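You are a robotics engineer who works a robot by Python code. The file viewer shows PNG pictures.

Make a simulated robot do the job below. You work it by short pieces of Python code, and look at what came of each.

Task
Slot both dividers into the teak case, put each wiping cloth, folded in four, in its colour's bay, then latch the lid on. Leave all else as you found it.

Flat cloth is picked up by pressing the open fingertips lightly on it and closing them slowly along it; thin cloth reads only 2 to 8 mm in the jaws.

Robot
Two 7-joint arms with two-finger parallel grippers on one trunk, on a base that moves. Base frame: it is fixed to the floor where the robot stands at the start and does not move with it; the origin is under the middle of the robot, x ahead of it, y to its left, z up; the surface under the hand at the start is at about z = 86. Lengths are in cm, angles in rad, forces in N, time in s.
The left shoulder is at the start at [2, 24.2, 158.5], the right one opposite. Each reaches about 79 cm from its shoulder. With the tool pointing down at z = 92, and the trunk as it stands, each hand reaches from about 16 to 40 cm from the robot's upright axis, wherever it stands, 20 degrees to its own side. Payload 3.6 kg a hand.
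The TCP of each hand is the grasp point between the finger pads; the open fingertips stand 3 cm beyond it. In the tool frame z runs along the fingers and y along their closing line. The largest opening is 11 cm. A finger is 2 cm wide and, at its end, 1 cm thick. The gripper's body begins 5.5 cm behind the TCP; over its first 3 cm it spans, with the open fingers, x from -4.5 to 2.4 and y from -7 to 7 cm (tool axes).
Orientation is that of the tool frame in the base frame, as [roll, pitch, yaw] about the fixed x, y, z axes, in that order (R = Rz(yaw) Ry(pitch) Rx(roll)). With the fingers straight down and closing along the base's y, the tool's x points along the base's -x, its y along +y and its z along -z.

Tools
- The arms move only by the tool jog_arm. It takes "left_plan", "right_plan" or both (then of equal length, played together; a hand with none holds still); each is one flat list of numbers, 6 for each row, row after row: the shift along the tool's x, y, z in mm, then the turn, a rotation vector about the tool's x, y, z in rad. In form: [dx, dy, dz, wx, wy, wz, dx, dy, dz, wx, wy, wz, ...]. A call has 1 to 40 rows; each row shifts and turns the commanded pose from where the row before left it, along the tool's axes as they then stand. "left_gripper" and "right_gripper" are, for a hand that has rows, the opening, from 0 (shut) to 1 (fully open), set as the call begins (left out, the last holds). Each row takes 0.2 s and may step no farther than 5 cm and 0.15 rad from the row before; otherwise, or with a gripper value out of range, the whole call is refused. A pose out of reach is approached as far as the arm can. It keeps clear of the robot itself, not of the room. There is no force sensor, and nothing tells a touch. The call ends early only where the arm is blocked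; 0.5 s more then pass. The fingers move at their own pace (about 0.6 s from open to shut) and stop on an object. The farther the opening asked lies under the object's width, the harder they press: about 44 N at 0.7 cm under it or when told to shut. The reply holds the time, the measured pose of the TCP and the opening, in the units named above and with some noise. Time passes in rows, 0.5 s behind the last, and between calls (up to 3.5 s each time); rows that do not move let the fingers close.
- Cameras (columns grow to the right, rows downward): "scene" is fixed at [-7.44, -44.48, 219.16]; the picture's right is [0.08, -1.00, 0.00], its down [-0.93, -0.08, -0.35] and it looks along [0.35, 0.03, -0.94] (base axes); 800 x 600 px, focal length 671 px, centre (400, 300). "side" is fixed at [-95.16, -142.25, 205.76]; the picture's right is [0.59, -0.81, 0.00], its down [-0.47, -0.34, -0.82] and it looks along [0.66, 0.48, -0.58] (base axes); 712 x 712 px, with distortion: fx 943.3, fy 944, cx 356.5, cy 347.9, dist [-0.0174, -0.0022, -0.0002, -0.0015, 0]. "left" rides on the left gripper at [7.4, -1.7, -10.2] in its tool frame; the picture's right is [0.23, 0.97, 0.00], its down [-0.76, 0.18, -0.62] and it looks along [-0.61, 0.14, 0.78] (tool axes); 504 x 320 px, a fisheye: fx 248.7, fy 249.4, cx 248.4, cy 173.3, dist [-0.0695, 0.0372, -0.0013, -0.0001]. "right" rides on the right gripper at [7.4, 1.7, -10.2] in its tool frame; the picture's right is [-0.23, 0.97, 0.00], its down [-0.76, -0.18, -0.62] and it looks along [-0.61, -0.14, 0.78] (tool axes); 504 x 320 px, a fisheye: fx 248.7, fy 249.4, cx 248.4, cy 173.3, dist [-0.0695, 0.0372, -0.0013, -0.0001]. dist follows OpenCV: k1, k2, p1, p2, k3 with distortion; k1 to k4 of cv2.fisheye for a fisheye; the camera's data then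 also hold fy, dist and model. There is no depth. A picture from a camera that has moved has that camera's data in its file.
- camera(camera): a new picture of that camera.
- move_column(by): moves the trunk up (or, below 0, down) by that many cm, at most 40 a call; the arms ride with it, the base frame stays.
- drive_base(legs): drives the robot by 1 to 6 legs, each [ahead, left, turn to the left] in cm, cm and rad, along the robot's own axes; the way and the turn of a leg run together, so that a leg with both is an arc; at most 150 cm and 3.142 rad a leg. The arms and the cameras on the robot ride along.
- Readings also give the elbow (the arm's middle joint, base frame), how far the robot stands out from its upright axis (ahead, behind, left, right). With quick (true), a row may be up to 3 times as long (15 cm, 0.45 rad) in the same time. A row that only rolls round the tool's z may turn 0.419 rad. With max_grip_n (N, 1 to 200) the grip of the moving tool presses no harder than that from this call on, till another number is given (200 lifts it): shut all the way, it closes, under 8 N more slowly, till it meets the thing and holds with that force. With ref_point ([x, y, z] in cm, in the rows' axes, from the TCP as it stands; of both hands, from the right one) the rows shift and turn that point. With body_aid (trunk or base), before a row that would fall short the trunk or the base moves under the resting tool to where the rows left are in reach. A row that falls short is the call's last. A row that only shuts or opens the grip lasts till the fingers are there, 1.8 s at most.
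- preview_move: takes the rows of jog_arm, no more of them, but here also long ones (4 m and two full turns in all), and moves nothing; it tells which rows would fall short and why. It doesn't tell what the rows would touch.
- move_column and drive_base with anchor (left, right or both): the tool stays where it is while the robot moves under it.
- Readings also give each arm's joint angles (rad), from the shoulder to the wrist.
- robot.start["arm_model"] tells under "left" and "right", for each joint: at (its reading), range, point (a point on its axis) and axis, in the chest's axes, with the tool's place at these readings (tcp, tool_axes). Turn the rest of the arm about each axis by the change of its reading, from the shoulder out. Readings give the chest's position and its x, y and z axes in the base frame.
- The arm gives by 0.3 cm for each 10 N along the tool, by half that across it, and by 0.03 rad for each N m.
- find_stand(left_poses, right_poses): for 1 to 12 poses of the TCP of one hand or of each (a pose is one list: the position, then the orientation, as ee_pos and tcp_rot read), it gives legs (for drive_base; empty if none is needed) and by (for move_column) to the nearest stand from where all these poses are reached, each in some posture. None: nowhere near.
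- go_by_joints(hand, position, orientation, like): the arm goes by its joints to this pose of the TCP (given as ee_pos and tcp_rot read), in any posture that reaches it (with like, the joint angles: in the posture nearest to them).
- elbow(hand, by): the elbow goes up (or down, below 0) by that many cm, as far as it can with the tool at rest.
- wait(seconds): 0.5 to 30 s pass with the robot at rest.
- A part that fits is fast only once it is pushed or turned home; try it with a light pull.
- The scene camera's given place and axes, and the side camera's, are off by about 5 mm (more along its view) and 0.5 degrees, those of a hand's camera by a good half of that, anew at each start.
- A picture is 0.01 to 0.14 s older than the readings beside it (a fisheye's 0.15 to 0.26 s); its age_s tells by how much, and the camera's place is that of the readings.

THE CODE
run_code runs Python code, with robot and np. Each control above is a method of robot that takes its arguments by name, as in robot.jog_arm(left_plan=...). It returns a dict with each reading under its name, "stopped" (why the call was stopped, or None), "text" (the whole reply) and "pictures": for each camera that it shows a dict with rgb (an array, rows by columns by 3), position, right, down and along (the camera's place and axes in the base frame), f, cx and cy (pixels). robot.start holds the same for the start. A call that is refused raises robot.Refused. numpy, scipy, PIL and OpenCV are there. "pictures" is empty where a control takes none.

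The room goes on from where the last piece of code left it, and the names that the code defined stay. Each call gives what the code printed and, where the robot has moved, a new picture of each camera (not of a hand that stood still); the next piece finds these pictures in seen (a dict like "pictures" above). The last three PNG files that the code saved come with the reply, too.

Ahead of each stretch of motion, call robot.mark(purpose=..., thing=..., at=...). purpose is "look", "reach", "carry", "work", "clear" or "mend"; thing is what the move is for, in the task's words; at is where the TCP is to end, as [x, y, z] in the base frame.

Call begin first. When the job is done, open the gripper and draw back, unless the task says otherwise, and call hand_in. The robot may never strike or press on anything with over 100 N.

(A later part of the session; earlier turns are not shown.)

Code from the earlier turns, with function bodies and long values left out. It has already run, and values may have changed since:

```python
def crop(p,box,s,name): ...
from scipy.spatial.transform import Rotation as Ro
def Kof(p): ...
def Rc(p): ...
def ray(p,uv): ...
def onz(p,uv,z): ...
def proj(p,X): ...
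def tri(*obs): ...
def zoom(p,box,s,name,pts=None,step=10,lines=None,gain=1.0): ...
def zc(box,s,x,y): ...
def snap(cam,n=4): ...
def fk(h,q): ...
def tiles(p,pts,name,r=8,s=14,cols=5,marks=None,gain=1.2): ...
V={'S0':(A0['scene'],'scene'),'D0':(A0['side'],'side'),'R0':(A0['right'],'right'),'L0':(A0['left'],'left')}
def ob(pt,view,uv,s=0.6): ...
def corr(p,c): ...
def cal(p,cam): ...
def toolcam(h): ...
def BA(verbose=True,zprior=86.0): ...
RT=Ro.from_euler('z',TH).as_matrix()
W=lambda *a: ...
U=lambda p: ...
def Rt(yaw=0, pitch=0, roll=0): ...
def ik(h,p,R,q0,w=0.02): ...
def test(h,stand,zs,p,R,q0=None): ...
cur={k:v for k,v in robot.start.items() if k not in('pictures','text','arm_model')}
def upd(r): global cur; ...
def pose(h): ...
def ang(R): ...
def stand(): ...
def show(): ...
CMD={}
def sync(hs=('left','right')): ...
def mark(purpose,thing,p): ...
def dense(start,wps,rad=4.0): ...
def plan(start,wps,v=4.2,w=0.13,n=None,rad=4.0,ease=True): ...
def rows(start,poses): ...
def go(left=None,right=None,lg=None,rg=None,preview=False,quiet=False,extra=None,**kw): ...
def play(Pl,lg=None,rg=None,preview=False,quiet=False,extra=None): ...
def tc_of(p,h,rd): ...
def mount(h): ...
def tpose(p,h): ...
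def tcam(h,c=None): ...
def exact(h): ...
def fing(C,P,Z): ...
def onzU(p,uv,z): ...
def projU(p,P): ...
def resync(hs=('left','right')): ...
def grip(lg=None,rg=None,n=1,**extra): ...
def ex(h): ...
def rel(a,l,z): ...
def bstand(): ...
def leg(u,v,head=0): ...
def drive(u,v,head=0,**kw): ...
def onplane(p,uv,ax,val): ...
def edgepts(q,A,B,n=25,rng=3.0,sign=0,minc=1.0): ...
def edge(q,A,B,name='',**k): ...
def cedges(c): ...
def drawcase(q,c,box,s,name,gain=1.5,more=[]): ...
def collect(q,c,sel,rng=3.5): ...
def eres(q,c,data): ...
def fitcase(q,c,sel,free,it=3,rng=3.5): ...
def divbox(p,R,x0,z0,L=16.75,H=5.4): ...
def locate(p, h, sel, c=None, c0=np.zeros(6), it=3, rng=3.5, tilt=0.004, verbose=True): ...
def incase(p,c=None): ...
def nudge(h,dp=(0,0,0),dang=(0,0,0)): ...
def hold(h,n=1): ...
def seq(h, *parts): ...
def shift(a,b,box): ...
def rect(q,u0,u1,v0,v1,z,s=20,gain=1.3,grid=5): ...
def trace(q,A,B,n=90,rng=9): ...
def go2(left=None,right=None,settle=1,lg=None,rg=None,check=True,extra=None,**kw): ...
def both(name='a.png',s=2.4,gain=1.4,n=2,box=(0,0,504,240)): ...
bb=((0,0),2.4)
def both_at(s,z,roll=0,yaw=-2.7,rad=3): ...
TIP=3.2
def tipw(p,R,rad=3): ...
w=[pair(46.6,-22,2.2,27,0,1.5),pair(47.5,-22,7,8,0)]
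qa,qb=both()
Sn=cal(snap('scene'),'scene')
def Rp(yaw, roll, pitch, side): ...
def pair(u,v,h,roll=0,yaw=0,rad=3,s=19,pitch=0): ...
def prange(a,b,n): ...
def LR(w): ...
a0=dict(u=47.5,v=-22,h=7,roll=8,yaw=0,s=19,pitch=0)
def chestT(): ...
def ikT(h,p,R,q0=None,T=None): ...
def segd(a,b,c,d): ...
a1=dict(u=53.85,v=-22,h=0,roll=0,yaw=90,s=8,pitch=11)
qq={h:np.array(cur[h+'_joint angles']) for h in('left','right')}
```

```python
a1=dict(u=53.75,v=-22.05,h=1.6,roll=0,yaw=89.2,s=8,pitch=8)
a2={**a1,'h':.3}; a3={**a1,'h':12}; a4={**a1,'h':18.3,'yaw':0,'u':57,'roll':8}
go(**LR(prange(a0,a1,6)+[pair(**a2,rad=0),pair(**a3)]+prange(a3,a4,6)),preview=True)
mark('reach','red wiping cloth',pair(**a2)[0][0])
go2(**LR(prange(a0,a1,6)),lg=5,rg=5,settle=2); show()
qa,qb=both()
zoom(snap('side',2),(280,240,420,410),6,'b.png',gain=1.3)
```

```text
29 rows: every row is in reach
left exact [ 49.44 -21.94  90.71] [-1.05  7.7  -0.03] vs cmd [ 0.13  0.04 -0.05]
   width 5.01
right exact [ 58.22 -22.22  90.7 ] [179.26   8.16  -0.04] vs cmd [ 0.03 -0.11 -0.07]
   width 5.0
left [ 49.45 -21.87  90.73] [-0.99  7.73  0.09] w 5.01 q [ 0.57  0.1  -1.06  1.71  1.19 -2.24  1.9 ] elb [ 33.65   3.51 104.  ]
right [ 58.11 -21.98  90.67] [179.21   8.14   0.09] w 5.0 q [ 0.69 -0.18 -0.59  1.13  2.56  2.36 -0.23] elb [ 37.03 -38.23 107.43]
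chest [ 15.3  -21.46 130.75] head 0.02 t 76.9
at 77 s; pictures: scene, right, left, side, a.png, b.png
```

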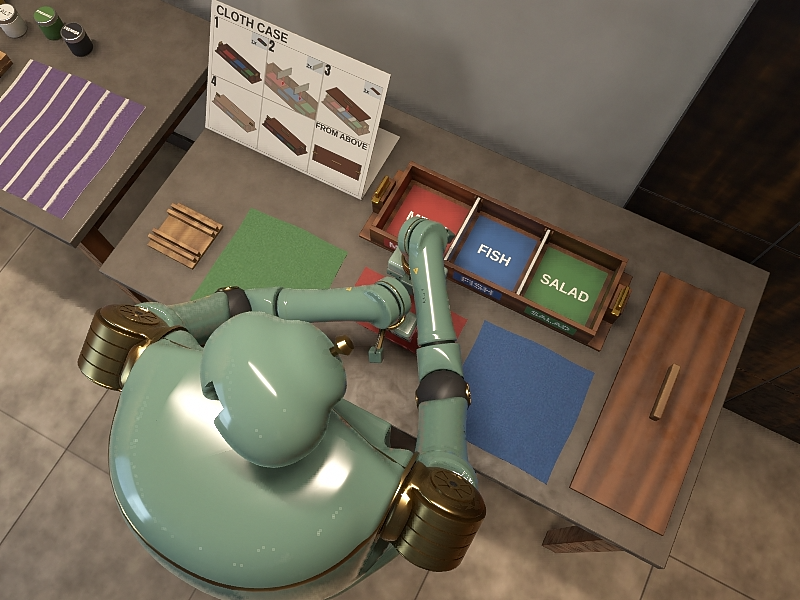

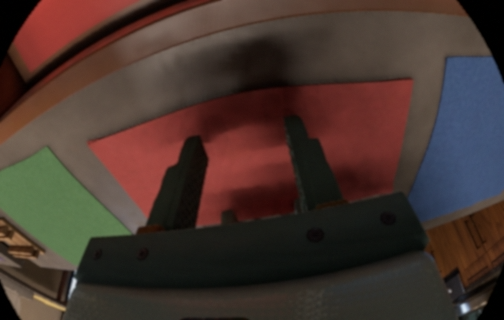

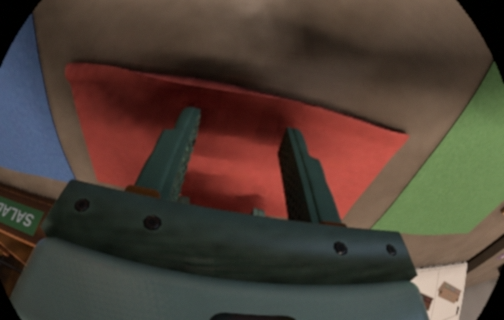

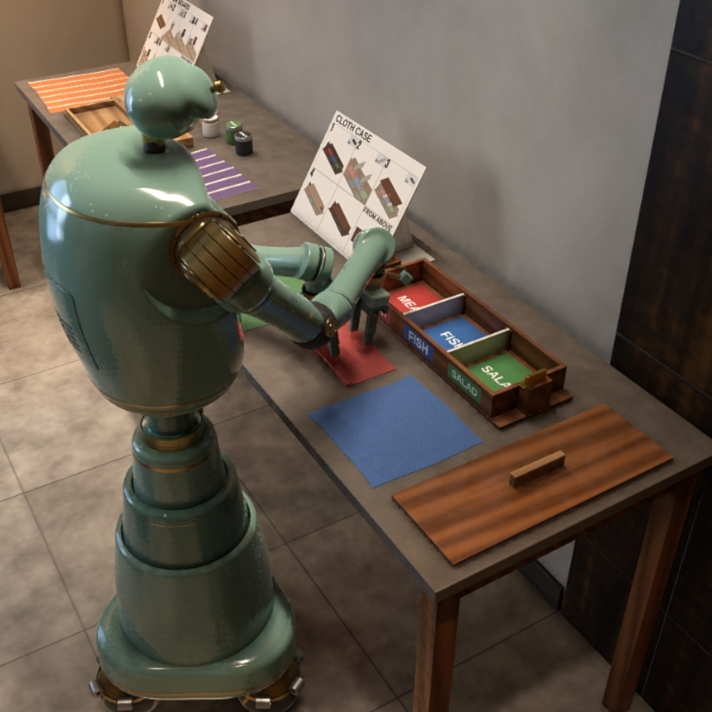

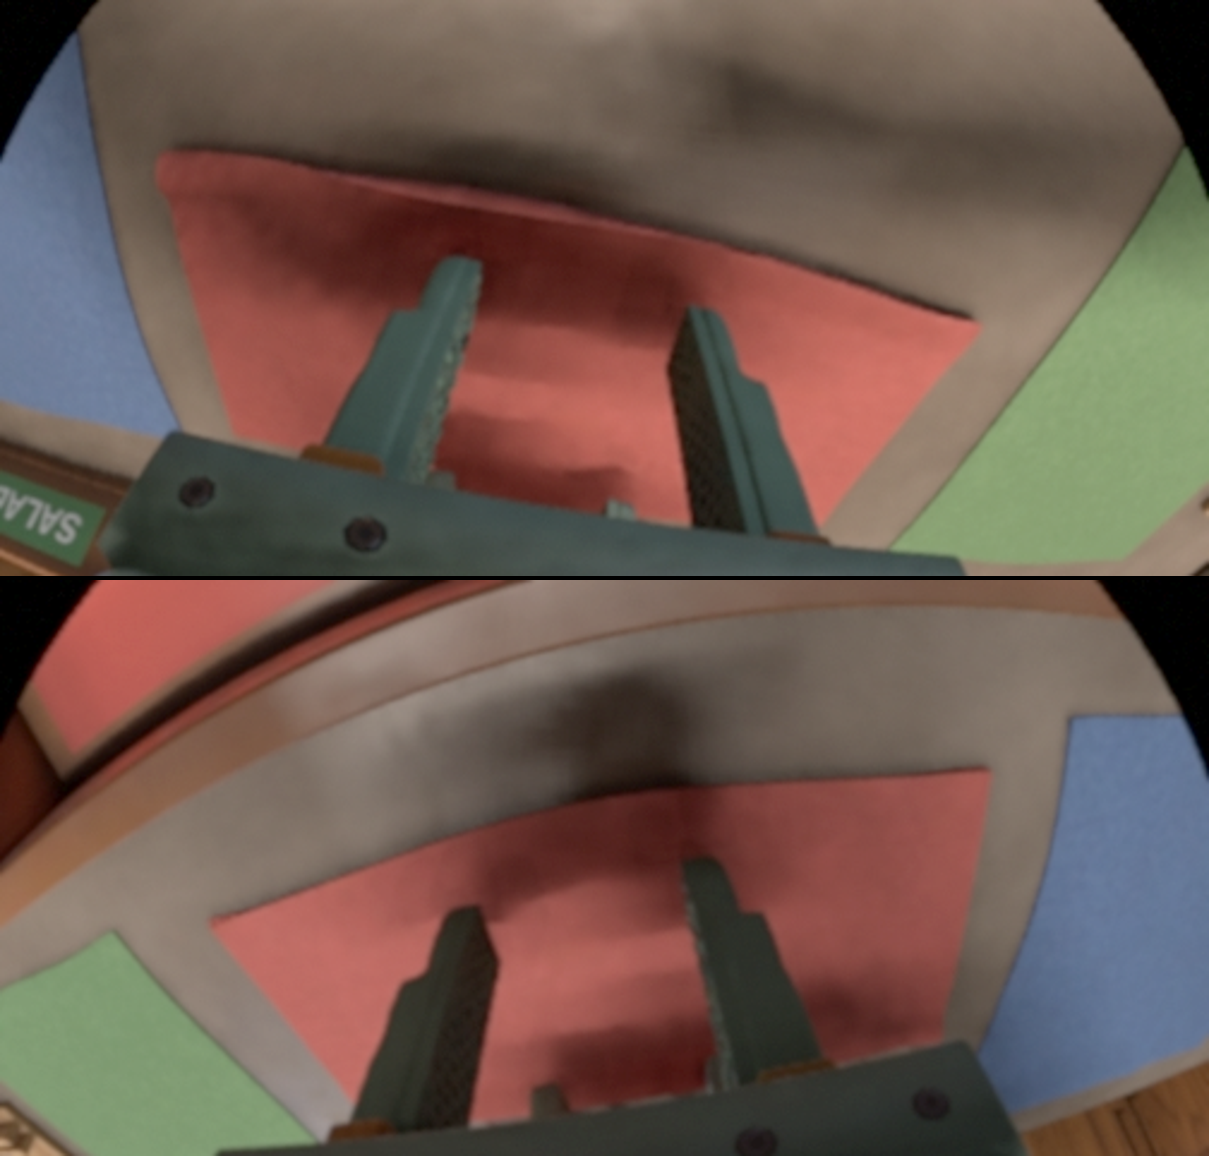

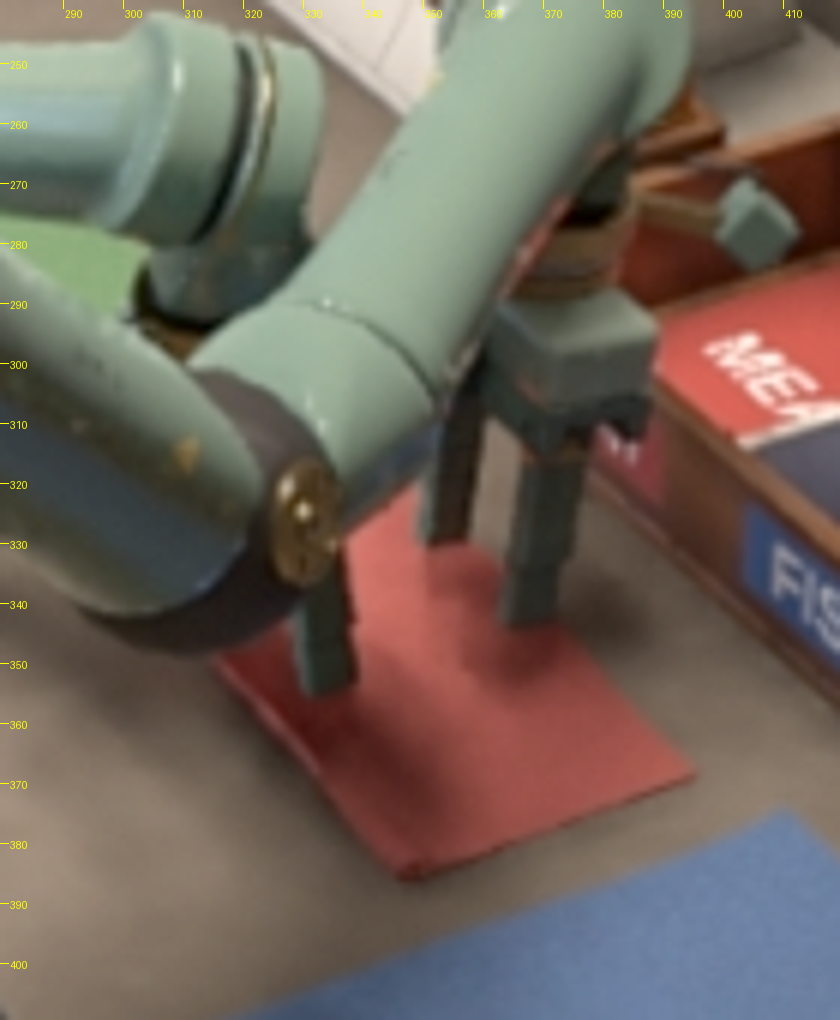

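```python
print(onzU(qa,[zc(*bb,160,155),zc(*bb,983,322),zc(*bb,590,214)],86.2),onzU(qb,[zc(*bb,209,920-580),zc(*bb,993,768-580),zc(*bb,600,795-580)],86.1))
mark('work','red wiping cloth',pair(**a2)[0][0])
a2={**a1,'h':.1}
go2(**LR([pair(**a2)]),n=3,settle=1,check=False)
for w in(4.0,3.0): play({h:hold(h) for h in('left','right')},lg=w,rg=w,quiet=True)
ex('left');ex('right'); print(cur['left_width'],cur['right_width'])
qa,qb=both()
zoom(snap('side',2),(280,280,420,410),7,'b.png',gain=1.3)
```

```text
[[ 47.24 -34.75  86.2 ]
 [ 47.61  -9.41  86.2 ]
 [ 47.79 -22.13  86.2 ]] [[ 60.08  -9.95  86.1 ]
 [ 59.33 -34.68  86.1 ]
 [ 60.15 -23.2   86.1 ]]
left exact [ 49.58 -22.07  89.39] [-1.03  7.77  0.06] vs cmd [ 0.28 -0.08  0.12]
   width 5.01
right exact [ 58.09 -22.13  89.45] [179.14   8.15   0.07] vs cmd [-0.1  -0.02  0.18]
   width 5.0
left exact [ 49.56 -22.08  89.4 ] [-1.04  7.8   0.03] vs cmd [ 0.26 -0.09  0.13]
right exact [ 58.11 -22.1   89.44] [179.14   8.02   0.09] vs cmd [-0.09  0.02  0.18]
3.01 3.01
at 85 s; pictures: scene, right, left, side, a.png, b.png
```

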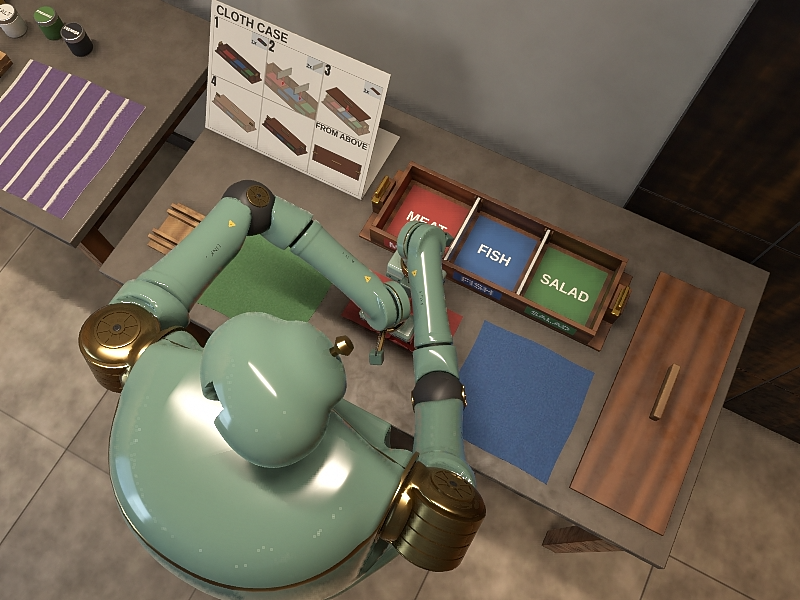

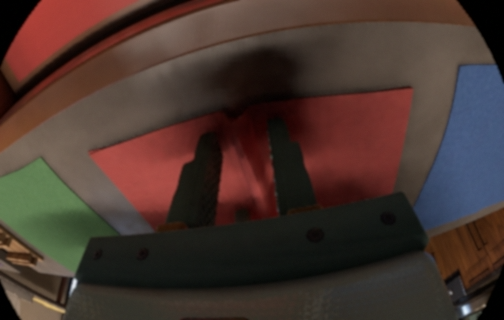

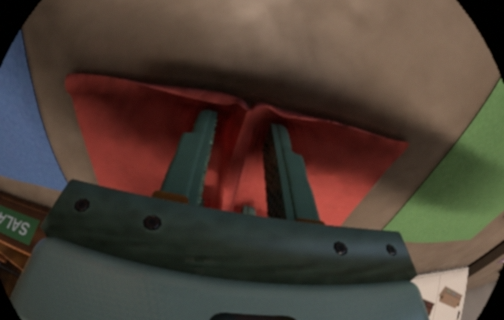

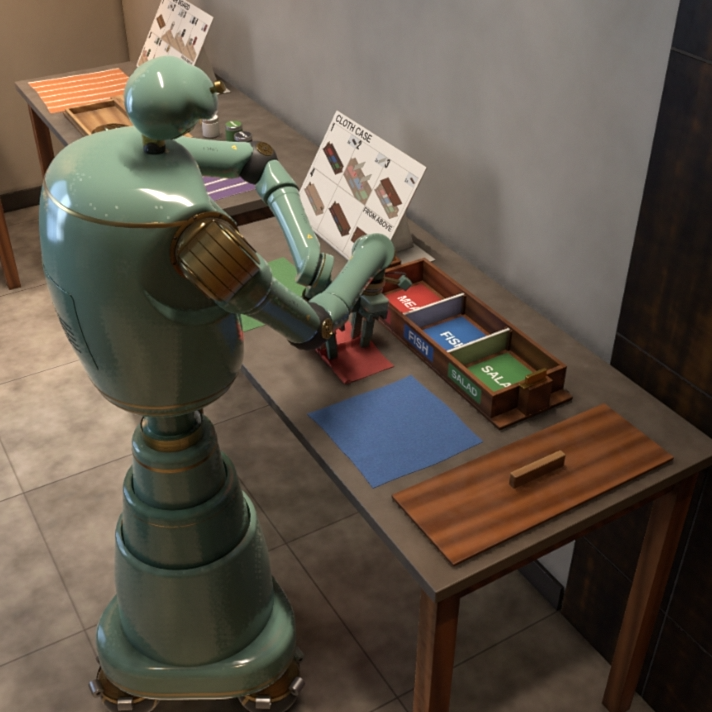

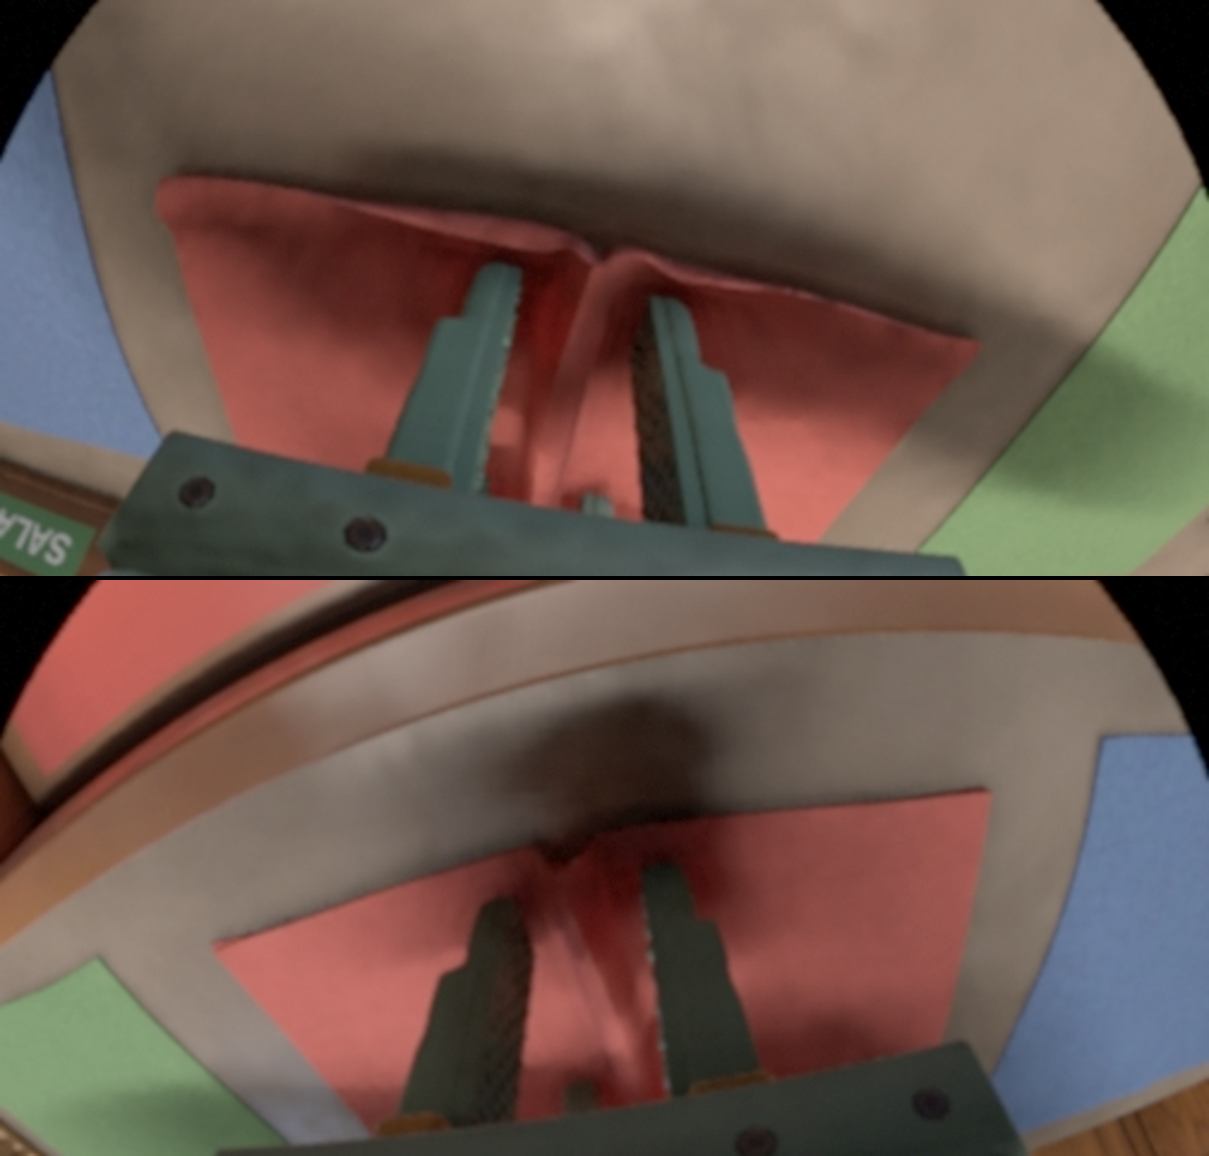

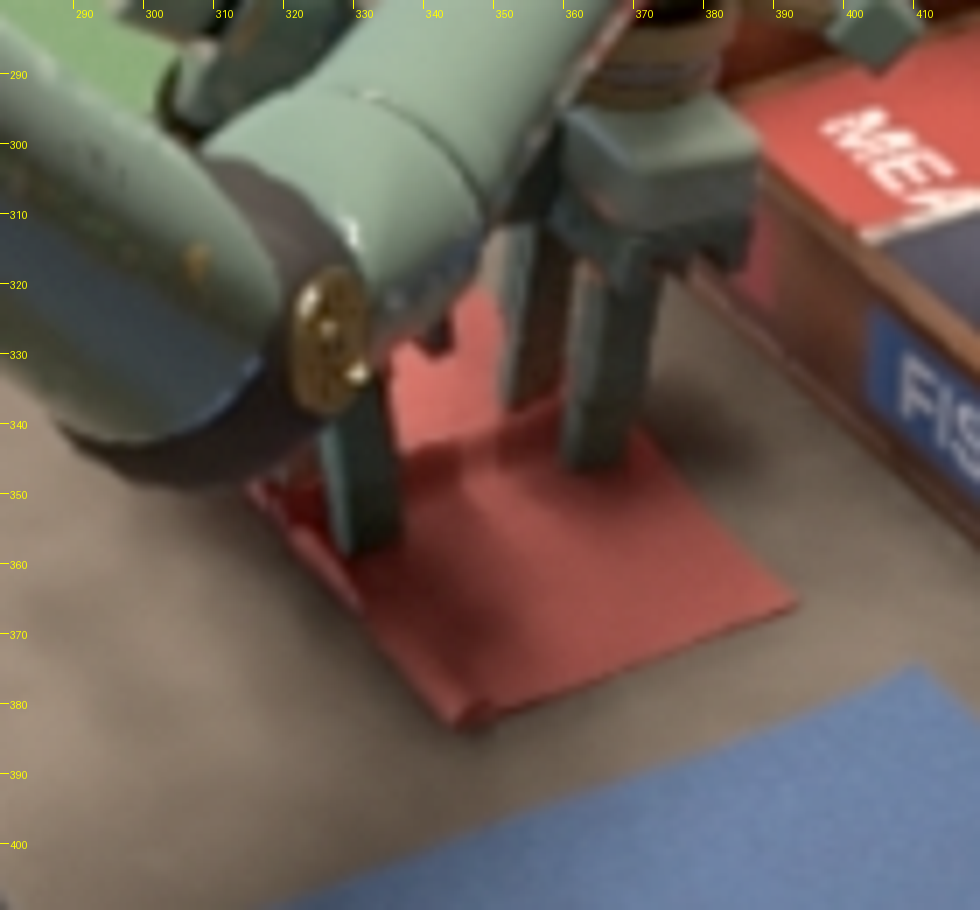

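```python
for w in(1.7,0): play({h:hold(h) for h in('left','right')},lg=w,rg=w,quiet=True); print(cur['clock'])
show()
qa,qb=both()
```

```text
85.6
90.8
left [ 49.46 -21.9   89.4 ] [-0.99  7.68 -0.02] w 0.35 q [ 1.38  0.12 -2.04  1.67  1.47 -1.35  2.12] elb [ 47.18   3.78 121.66]
right [ 58.08 -22.1   89.42] [179.21   7.79   0.03] w 0.38 q [ 0.66 -0.2  -0.56  1.1   2.55  2.3  -0.21] elb [ 36.48 -37.79 106.91]
chest [ 15.24 -21.5  130.68] head 0.02 t 90.8
at 91 s; pictures: scene, right, left, side, a.png
```

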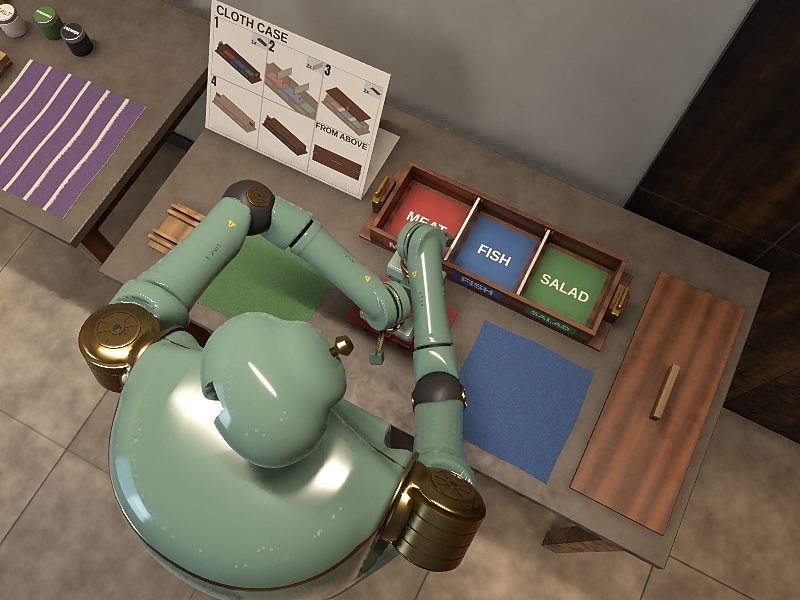

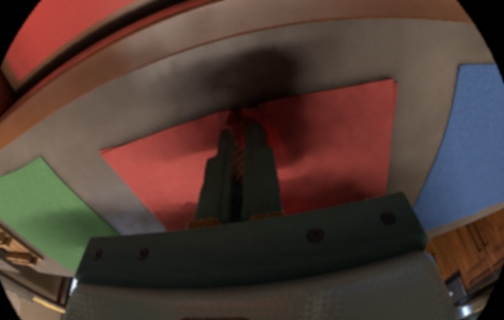

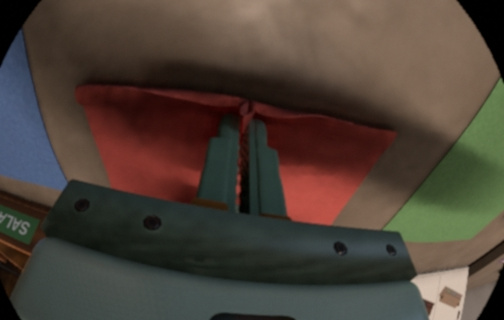

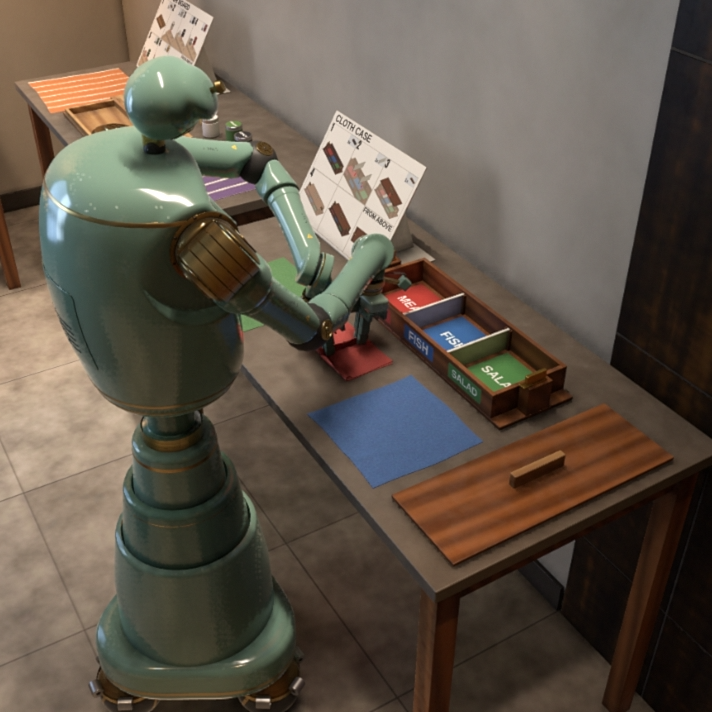

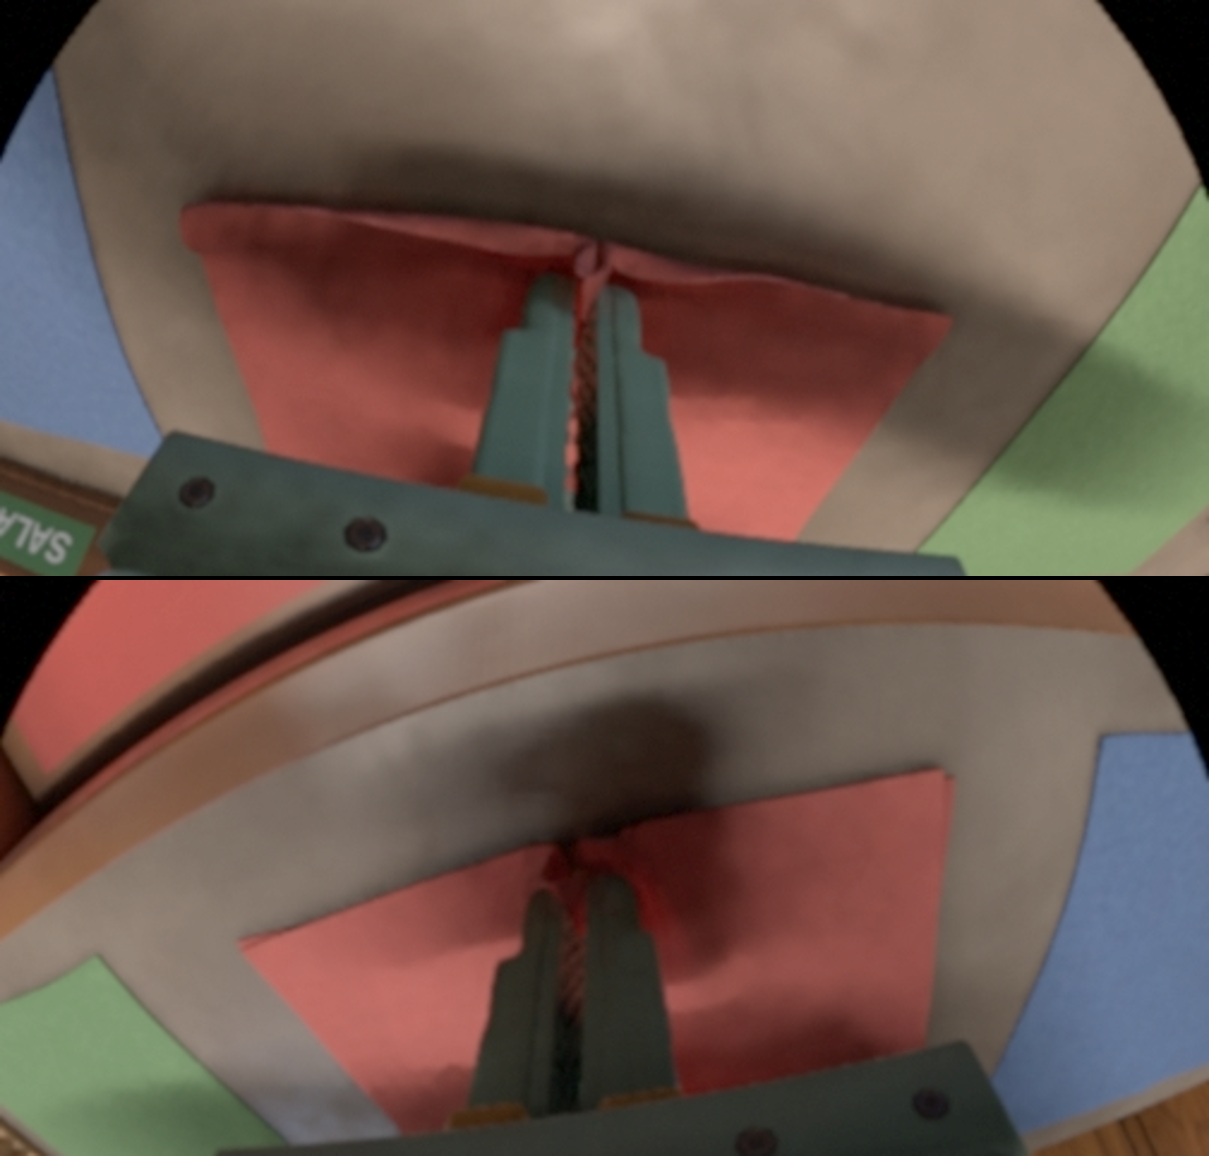

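```python
S_,D_=cal(*V['S0']),cal(*V['D0'])
print('sign TR',U(tri((S_,(390.3,73.7)),(D_,(425.7,167)))[0]),'BR',onzU(S_,(361,199.3),85.8),'TL',U(tri((S_,(211.5,-1.5)),(D_,(337,110.3)))[0]),'foot',onzU(S_,(399.5,136.5),85.9))
mark('carry','red wiping cloth',(70,-12.5,91))
a3={**a1,'h':12.3}
go2(**LR([pair(**a3)]),v=2,settle=1)
qa,qb=both()
zoom(snap('side',2),(280,250,420,400),6,'b.png',gain=1.3)
```

```text
sign TR [ 89.07  -0.43 112.17] BR [74.17 -0.55 85.8 ] TL [ 88.98  41.73 111.92] foot [93.13 -0.41 85.9 ]
left exact [ 49.55 -22.01 101.48] [-1.11  7.7   0.03] vs cmd [ 0.24 -0.03  0.01]
   width 0.35
right exact [ 58.18 -22.2  101.49] [179.12   8.11  -0.03] vs cmd [-0.01 -0.08  0.02]
   width 0.37
at 94 s; pictures: scene, right, left, side, a.png, b.png
```

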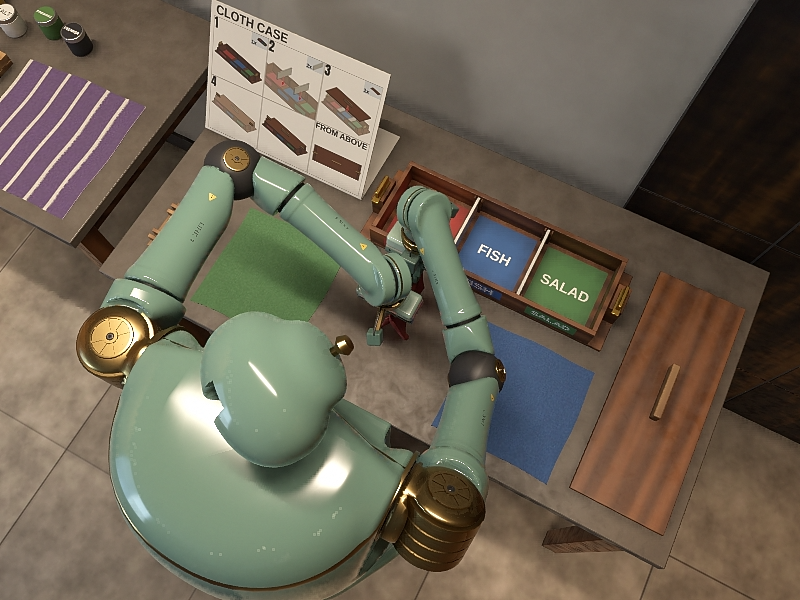

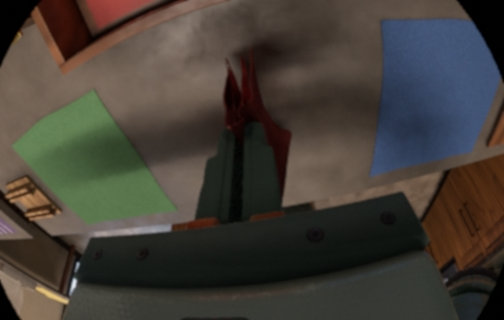

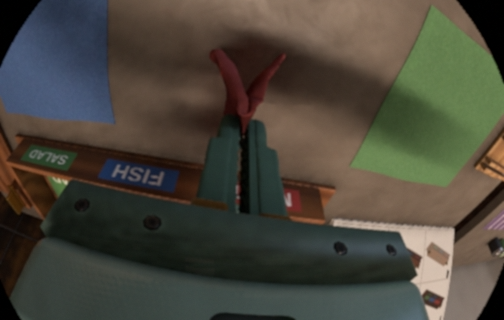

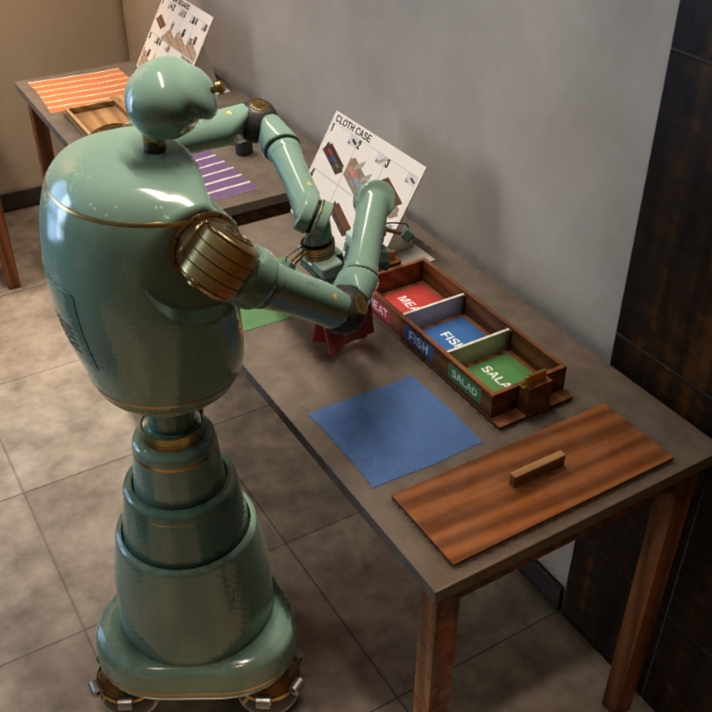

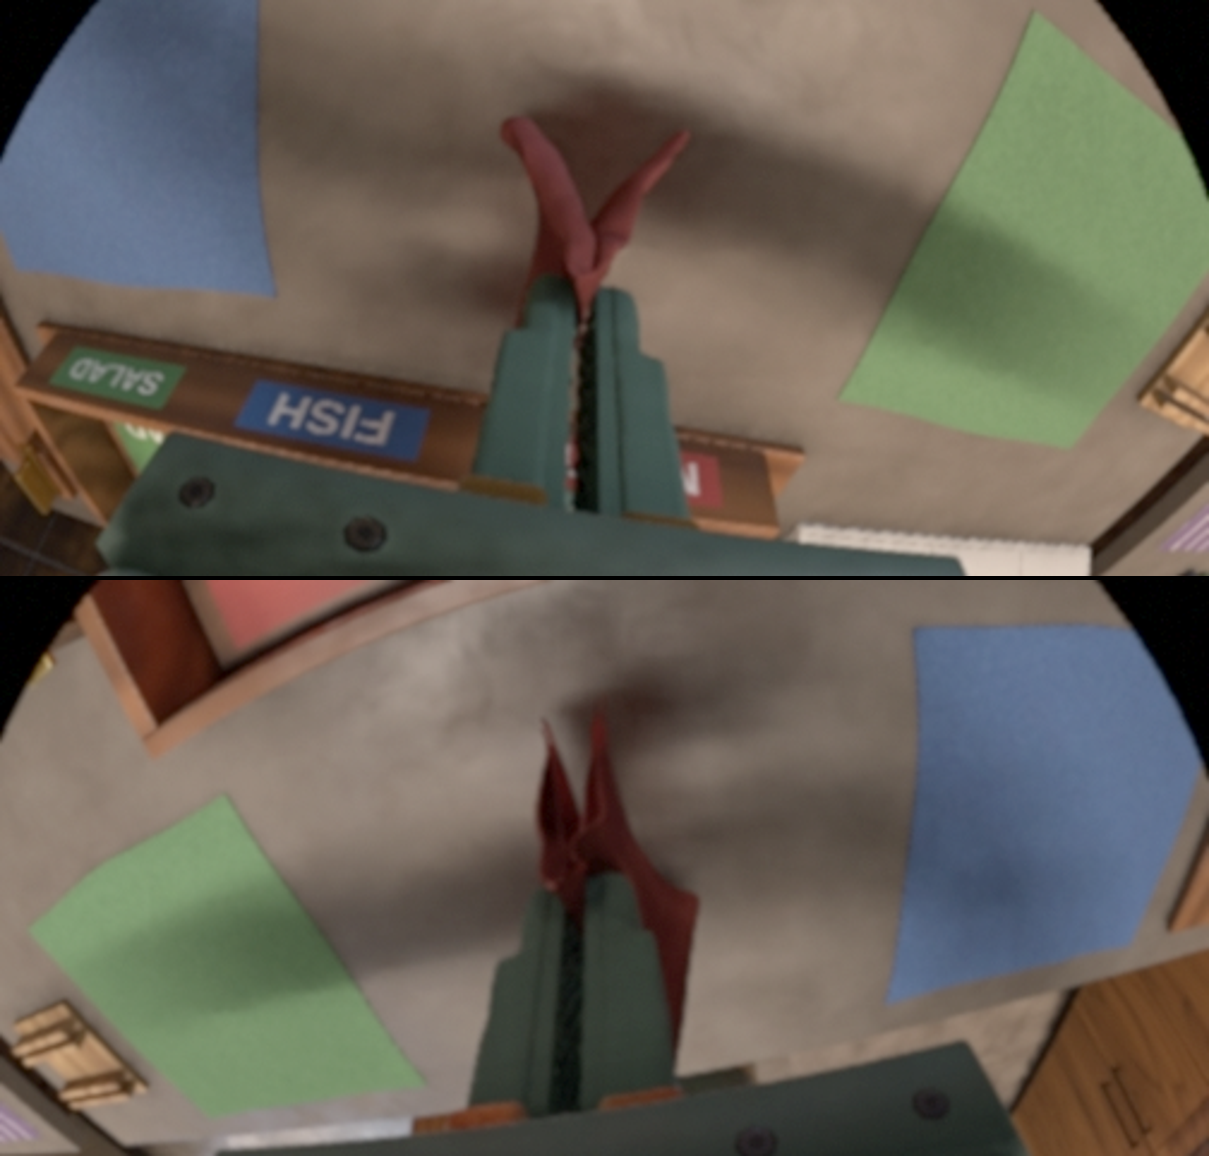

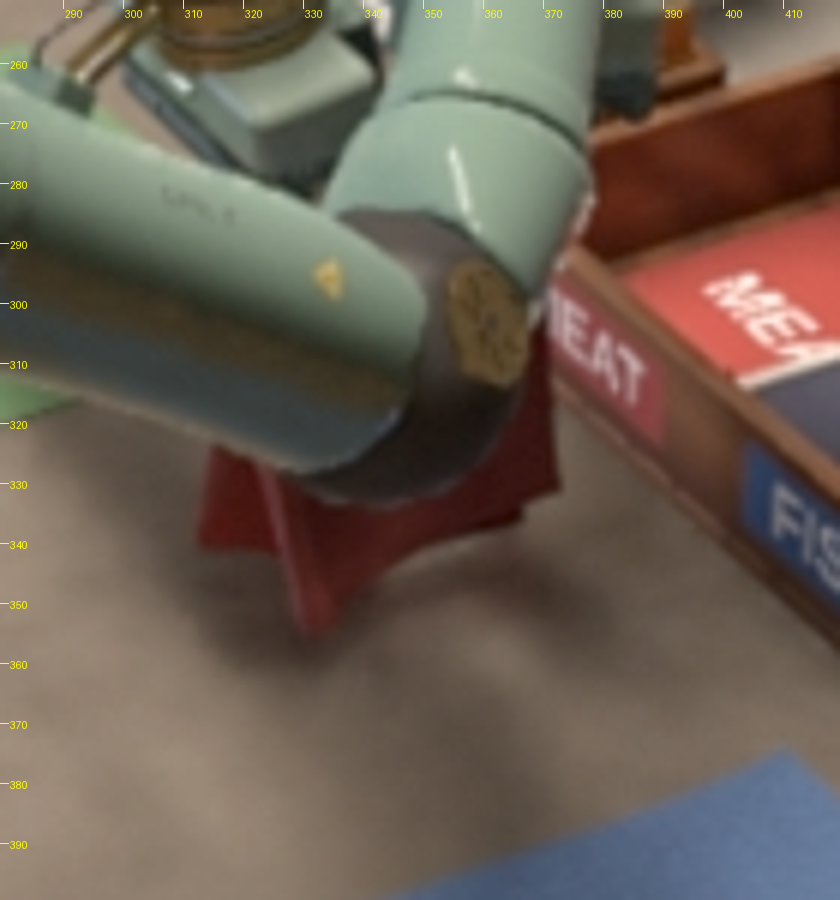

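```python
a4={**a1,'h':18.3,'yaw':0,'u':61,'v':-21.5,'roll':25}
go2(**LR(prange(a3,a4,6)),v=2.5,w=.11,settle=0)
r=drive(18,-16.6)
def pstate():
    tl,tr=[CMD[h][0]+TIP*CMD[h][1][:,2] for h in('left','right')]; c=(tl+tr)/2; d=tl-tr
    print('tips',tl,tr); return c,np.linalg.norm(d),np.degrees(np.arctan2(-d[0],d[1]))
print(pstate())
qa,qb=both()
zoom(snap('side',2),(310,200,470,380),6,'b.png',gain=1.3)
```

```text
left exact [ 59.65 -17.2  107.1 ] [-93.91   7.48 -25.13] vs cmd [-0.01 -0.14 -0.07]
   width 0.35
right exact [ 59.8  -25.85 107.2 ] [93.5   7.29 25.03] vs cmd [0.14 0.09 0.03]
   width 0.37
left [ 64.72 -12.   107.24] [-93.99   7.39 -25.24] w 0.35 q [ 1.63  0.45 -1.78  1.93  1.46 -1.44  0.41] elb [ 51.82  18.63 129.78]
right [ 64.82 -20.87 107.24] [93.5   7.39 25.19] w 0.37 q [ 0.56 -0.12 -0.48  1.93  2.14  2.59  1.02] elb [ 39.25 -35.57 104.5 ]
chest [ 20.3  -16.55 130.7 ] head 0.03 t 100.3
base [ 18.22 -16.59]
tips [ 66.16 -12.62 104.37] [ 66.2  -20.28 104.29]
(array([ 66.18, -16.45, 104.33]), np.float64(7.6628562109984735), np.float64(0.29231889811261375))
at 101 s; pictures: scene, right, left, side, a.png, b.png
```

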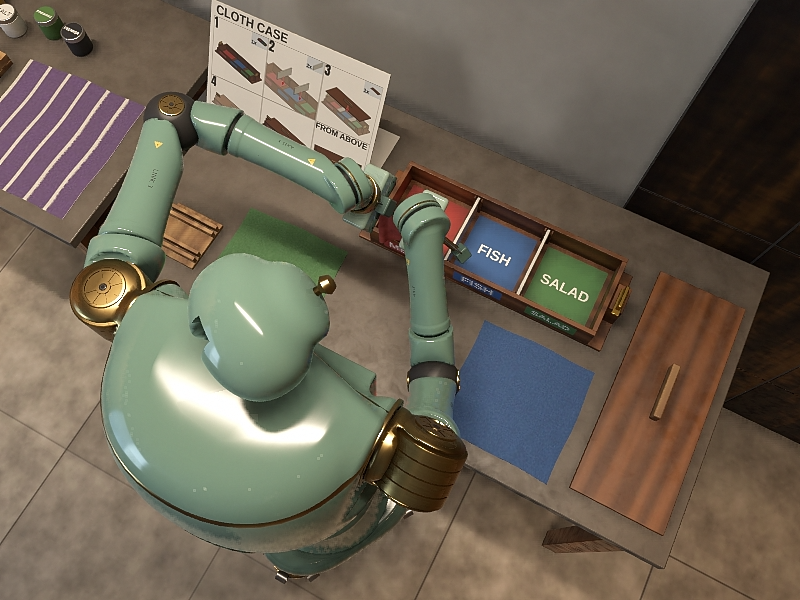

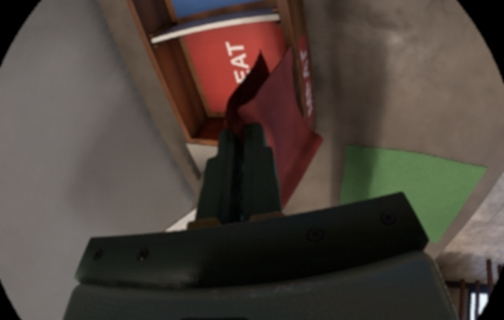

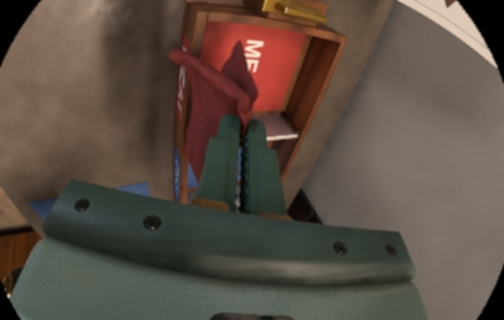

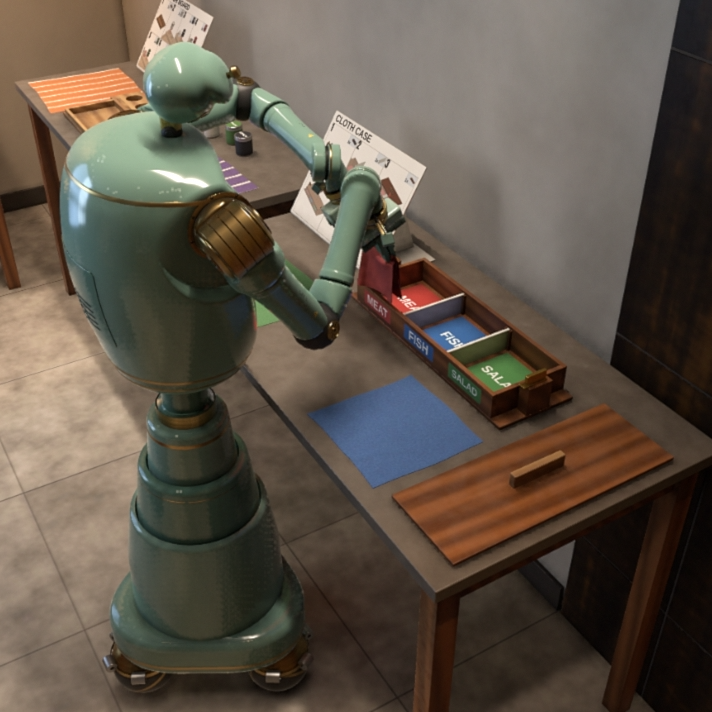

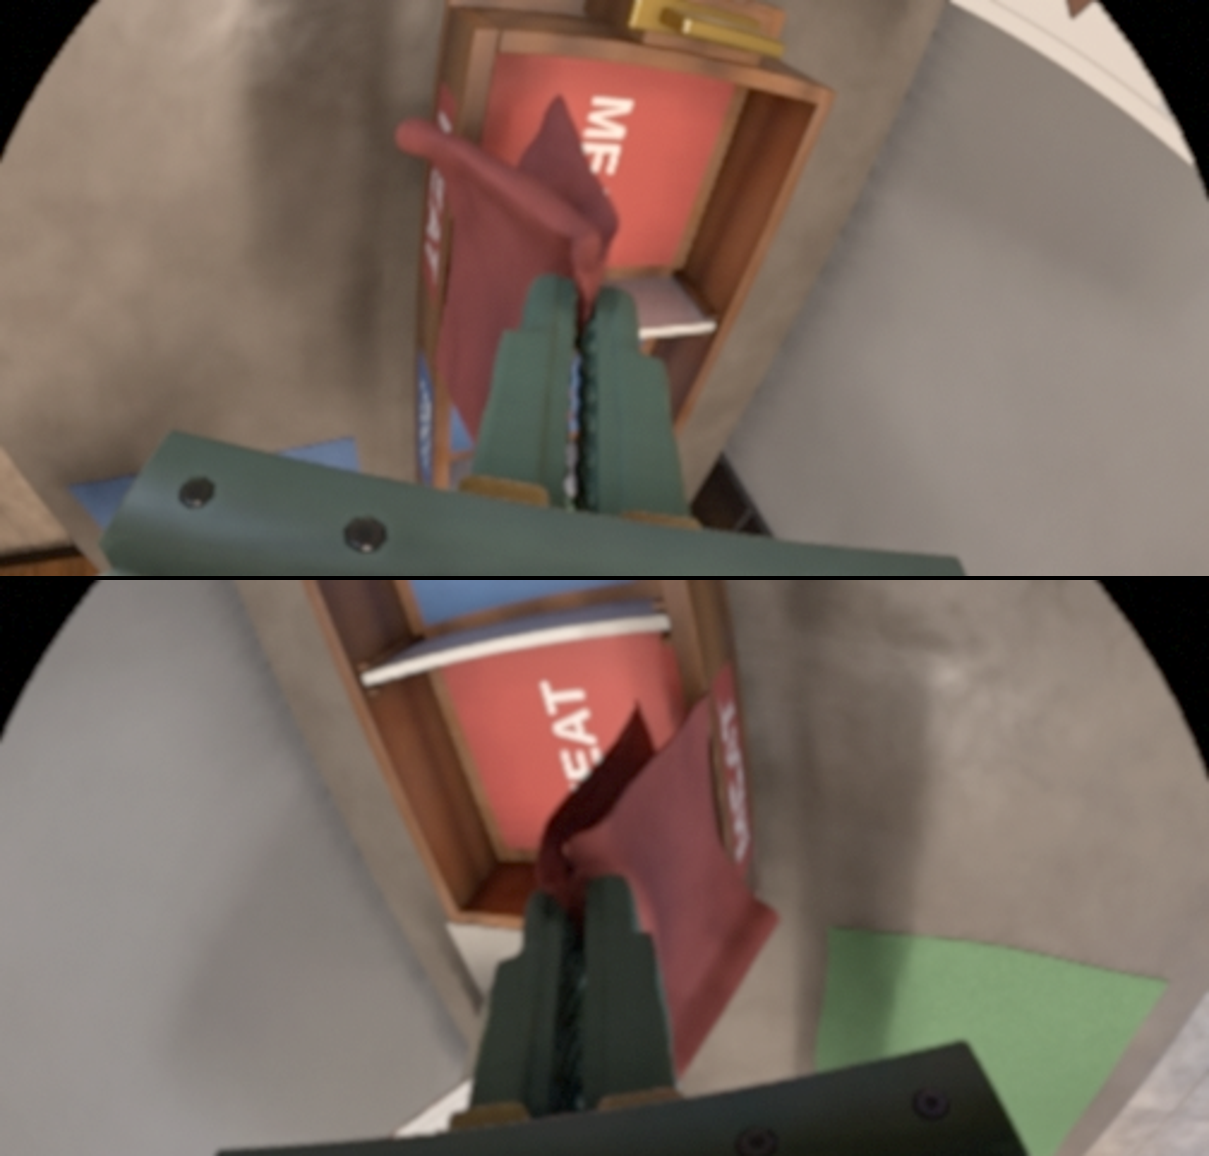

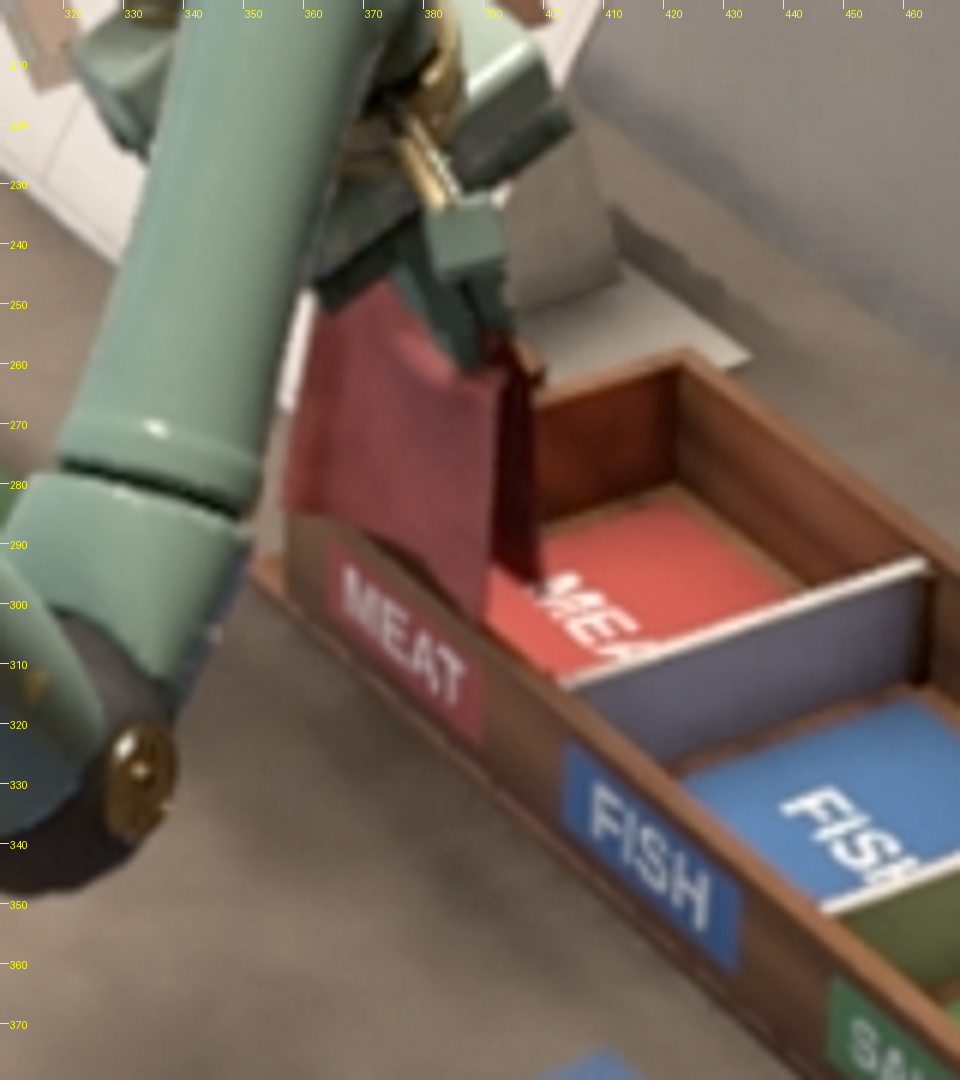

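```python
Dn=cal(snap('side',2),'side'); sb=((310,200),6)
print('near closed',tri((qa,zc(*bb,408,137)),(qb,zc(*bb,768,908-580)),(Dn,zc(*sb,290,508))), U(tri((qa,zc(*bb,408,137)),(qb,zc(*bb,768,908-580)),(Dn,zc(*sb,290,508)))[0]))
print('near open',U(tri((qb,zc(*bb,708,690-580)),(Dn,zc(*sb,484,628)))[0]))
print('far open',U(tri((qb,zc(*bb,638,702-580)),(Dn,zc(*sb,540,582)))[0]))
d=ray(qa,zc(*bb,560,95))[0]@RT; o=U(qa['position']); tl=CMD['left'][0]+TIP*CMD['left'][1][:,2]
for z in(93.3,93.8,94.3): P=o+d*(z-o[2])/d[2]; print('far closed',P,np.linalg.norm(P-tl))
```

```text
near closed (array([ 53.47, -36.32,  93.89]), [array([ 2.02, -0.01]), array([2.35, 0.86]), array([0.49, 0.19])]) [ 63.51 -12.05  93.89]
near open [ 65.47 -22.35  93.6 ]
far open [ 67.85 -22.36  94.82]
far closed [ 69.23 -10.44  93.3 ] 11.692845434802049
far closed [ 69.02 -10.28  93.8 ] 11.195964383416333
far closed [ 68.8  -10.12  94.3 ] 10.706073283295533
at 102 s; pictures: none, as the robot has not moved
```

```python
def baypath(v,s,yaw=0):
    K=[(80,18.3,32,3),(88.2,18.0,35,1.5),(88.0,15.0,35,1.5),(83,12.3,32,2),(77,7.2,26,2),(73.8,4.0,21,1),(71.5,2.4,18,0)]
    return [pair(u,v,h,roll=r,yaw=yaw,s=s,pitch=8,rad=rad) for u,h,r,rad in K]
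w=baypath(-16.8,7.7)
go(**LR(w),preview=True,v=2)
go2(**LR(w[:3]),v=2.5,settle=0)
qa,qb=both()
zoom(snap('side',2),(360,180,500,340),6,'b.png',gain=1.3)
```

```text
23 rows: every row is in reach
left exact [ 86.14 -12.42 103.46] [-94.77   6.8  -34.76] vs cmd [-0.04  0.09 -0.13]
   width 0.35
right exact [ 86.27 -21.13 103.6 ] [94.78  6.74 35.34] vs cmd [ 0.08 -0.03  0.  ]
   width 0.37
at 106 s; pictures: scene, right, left, side, a.png, b.png
```

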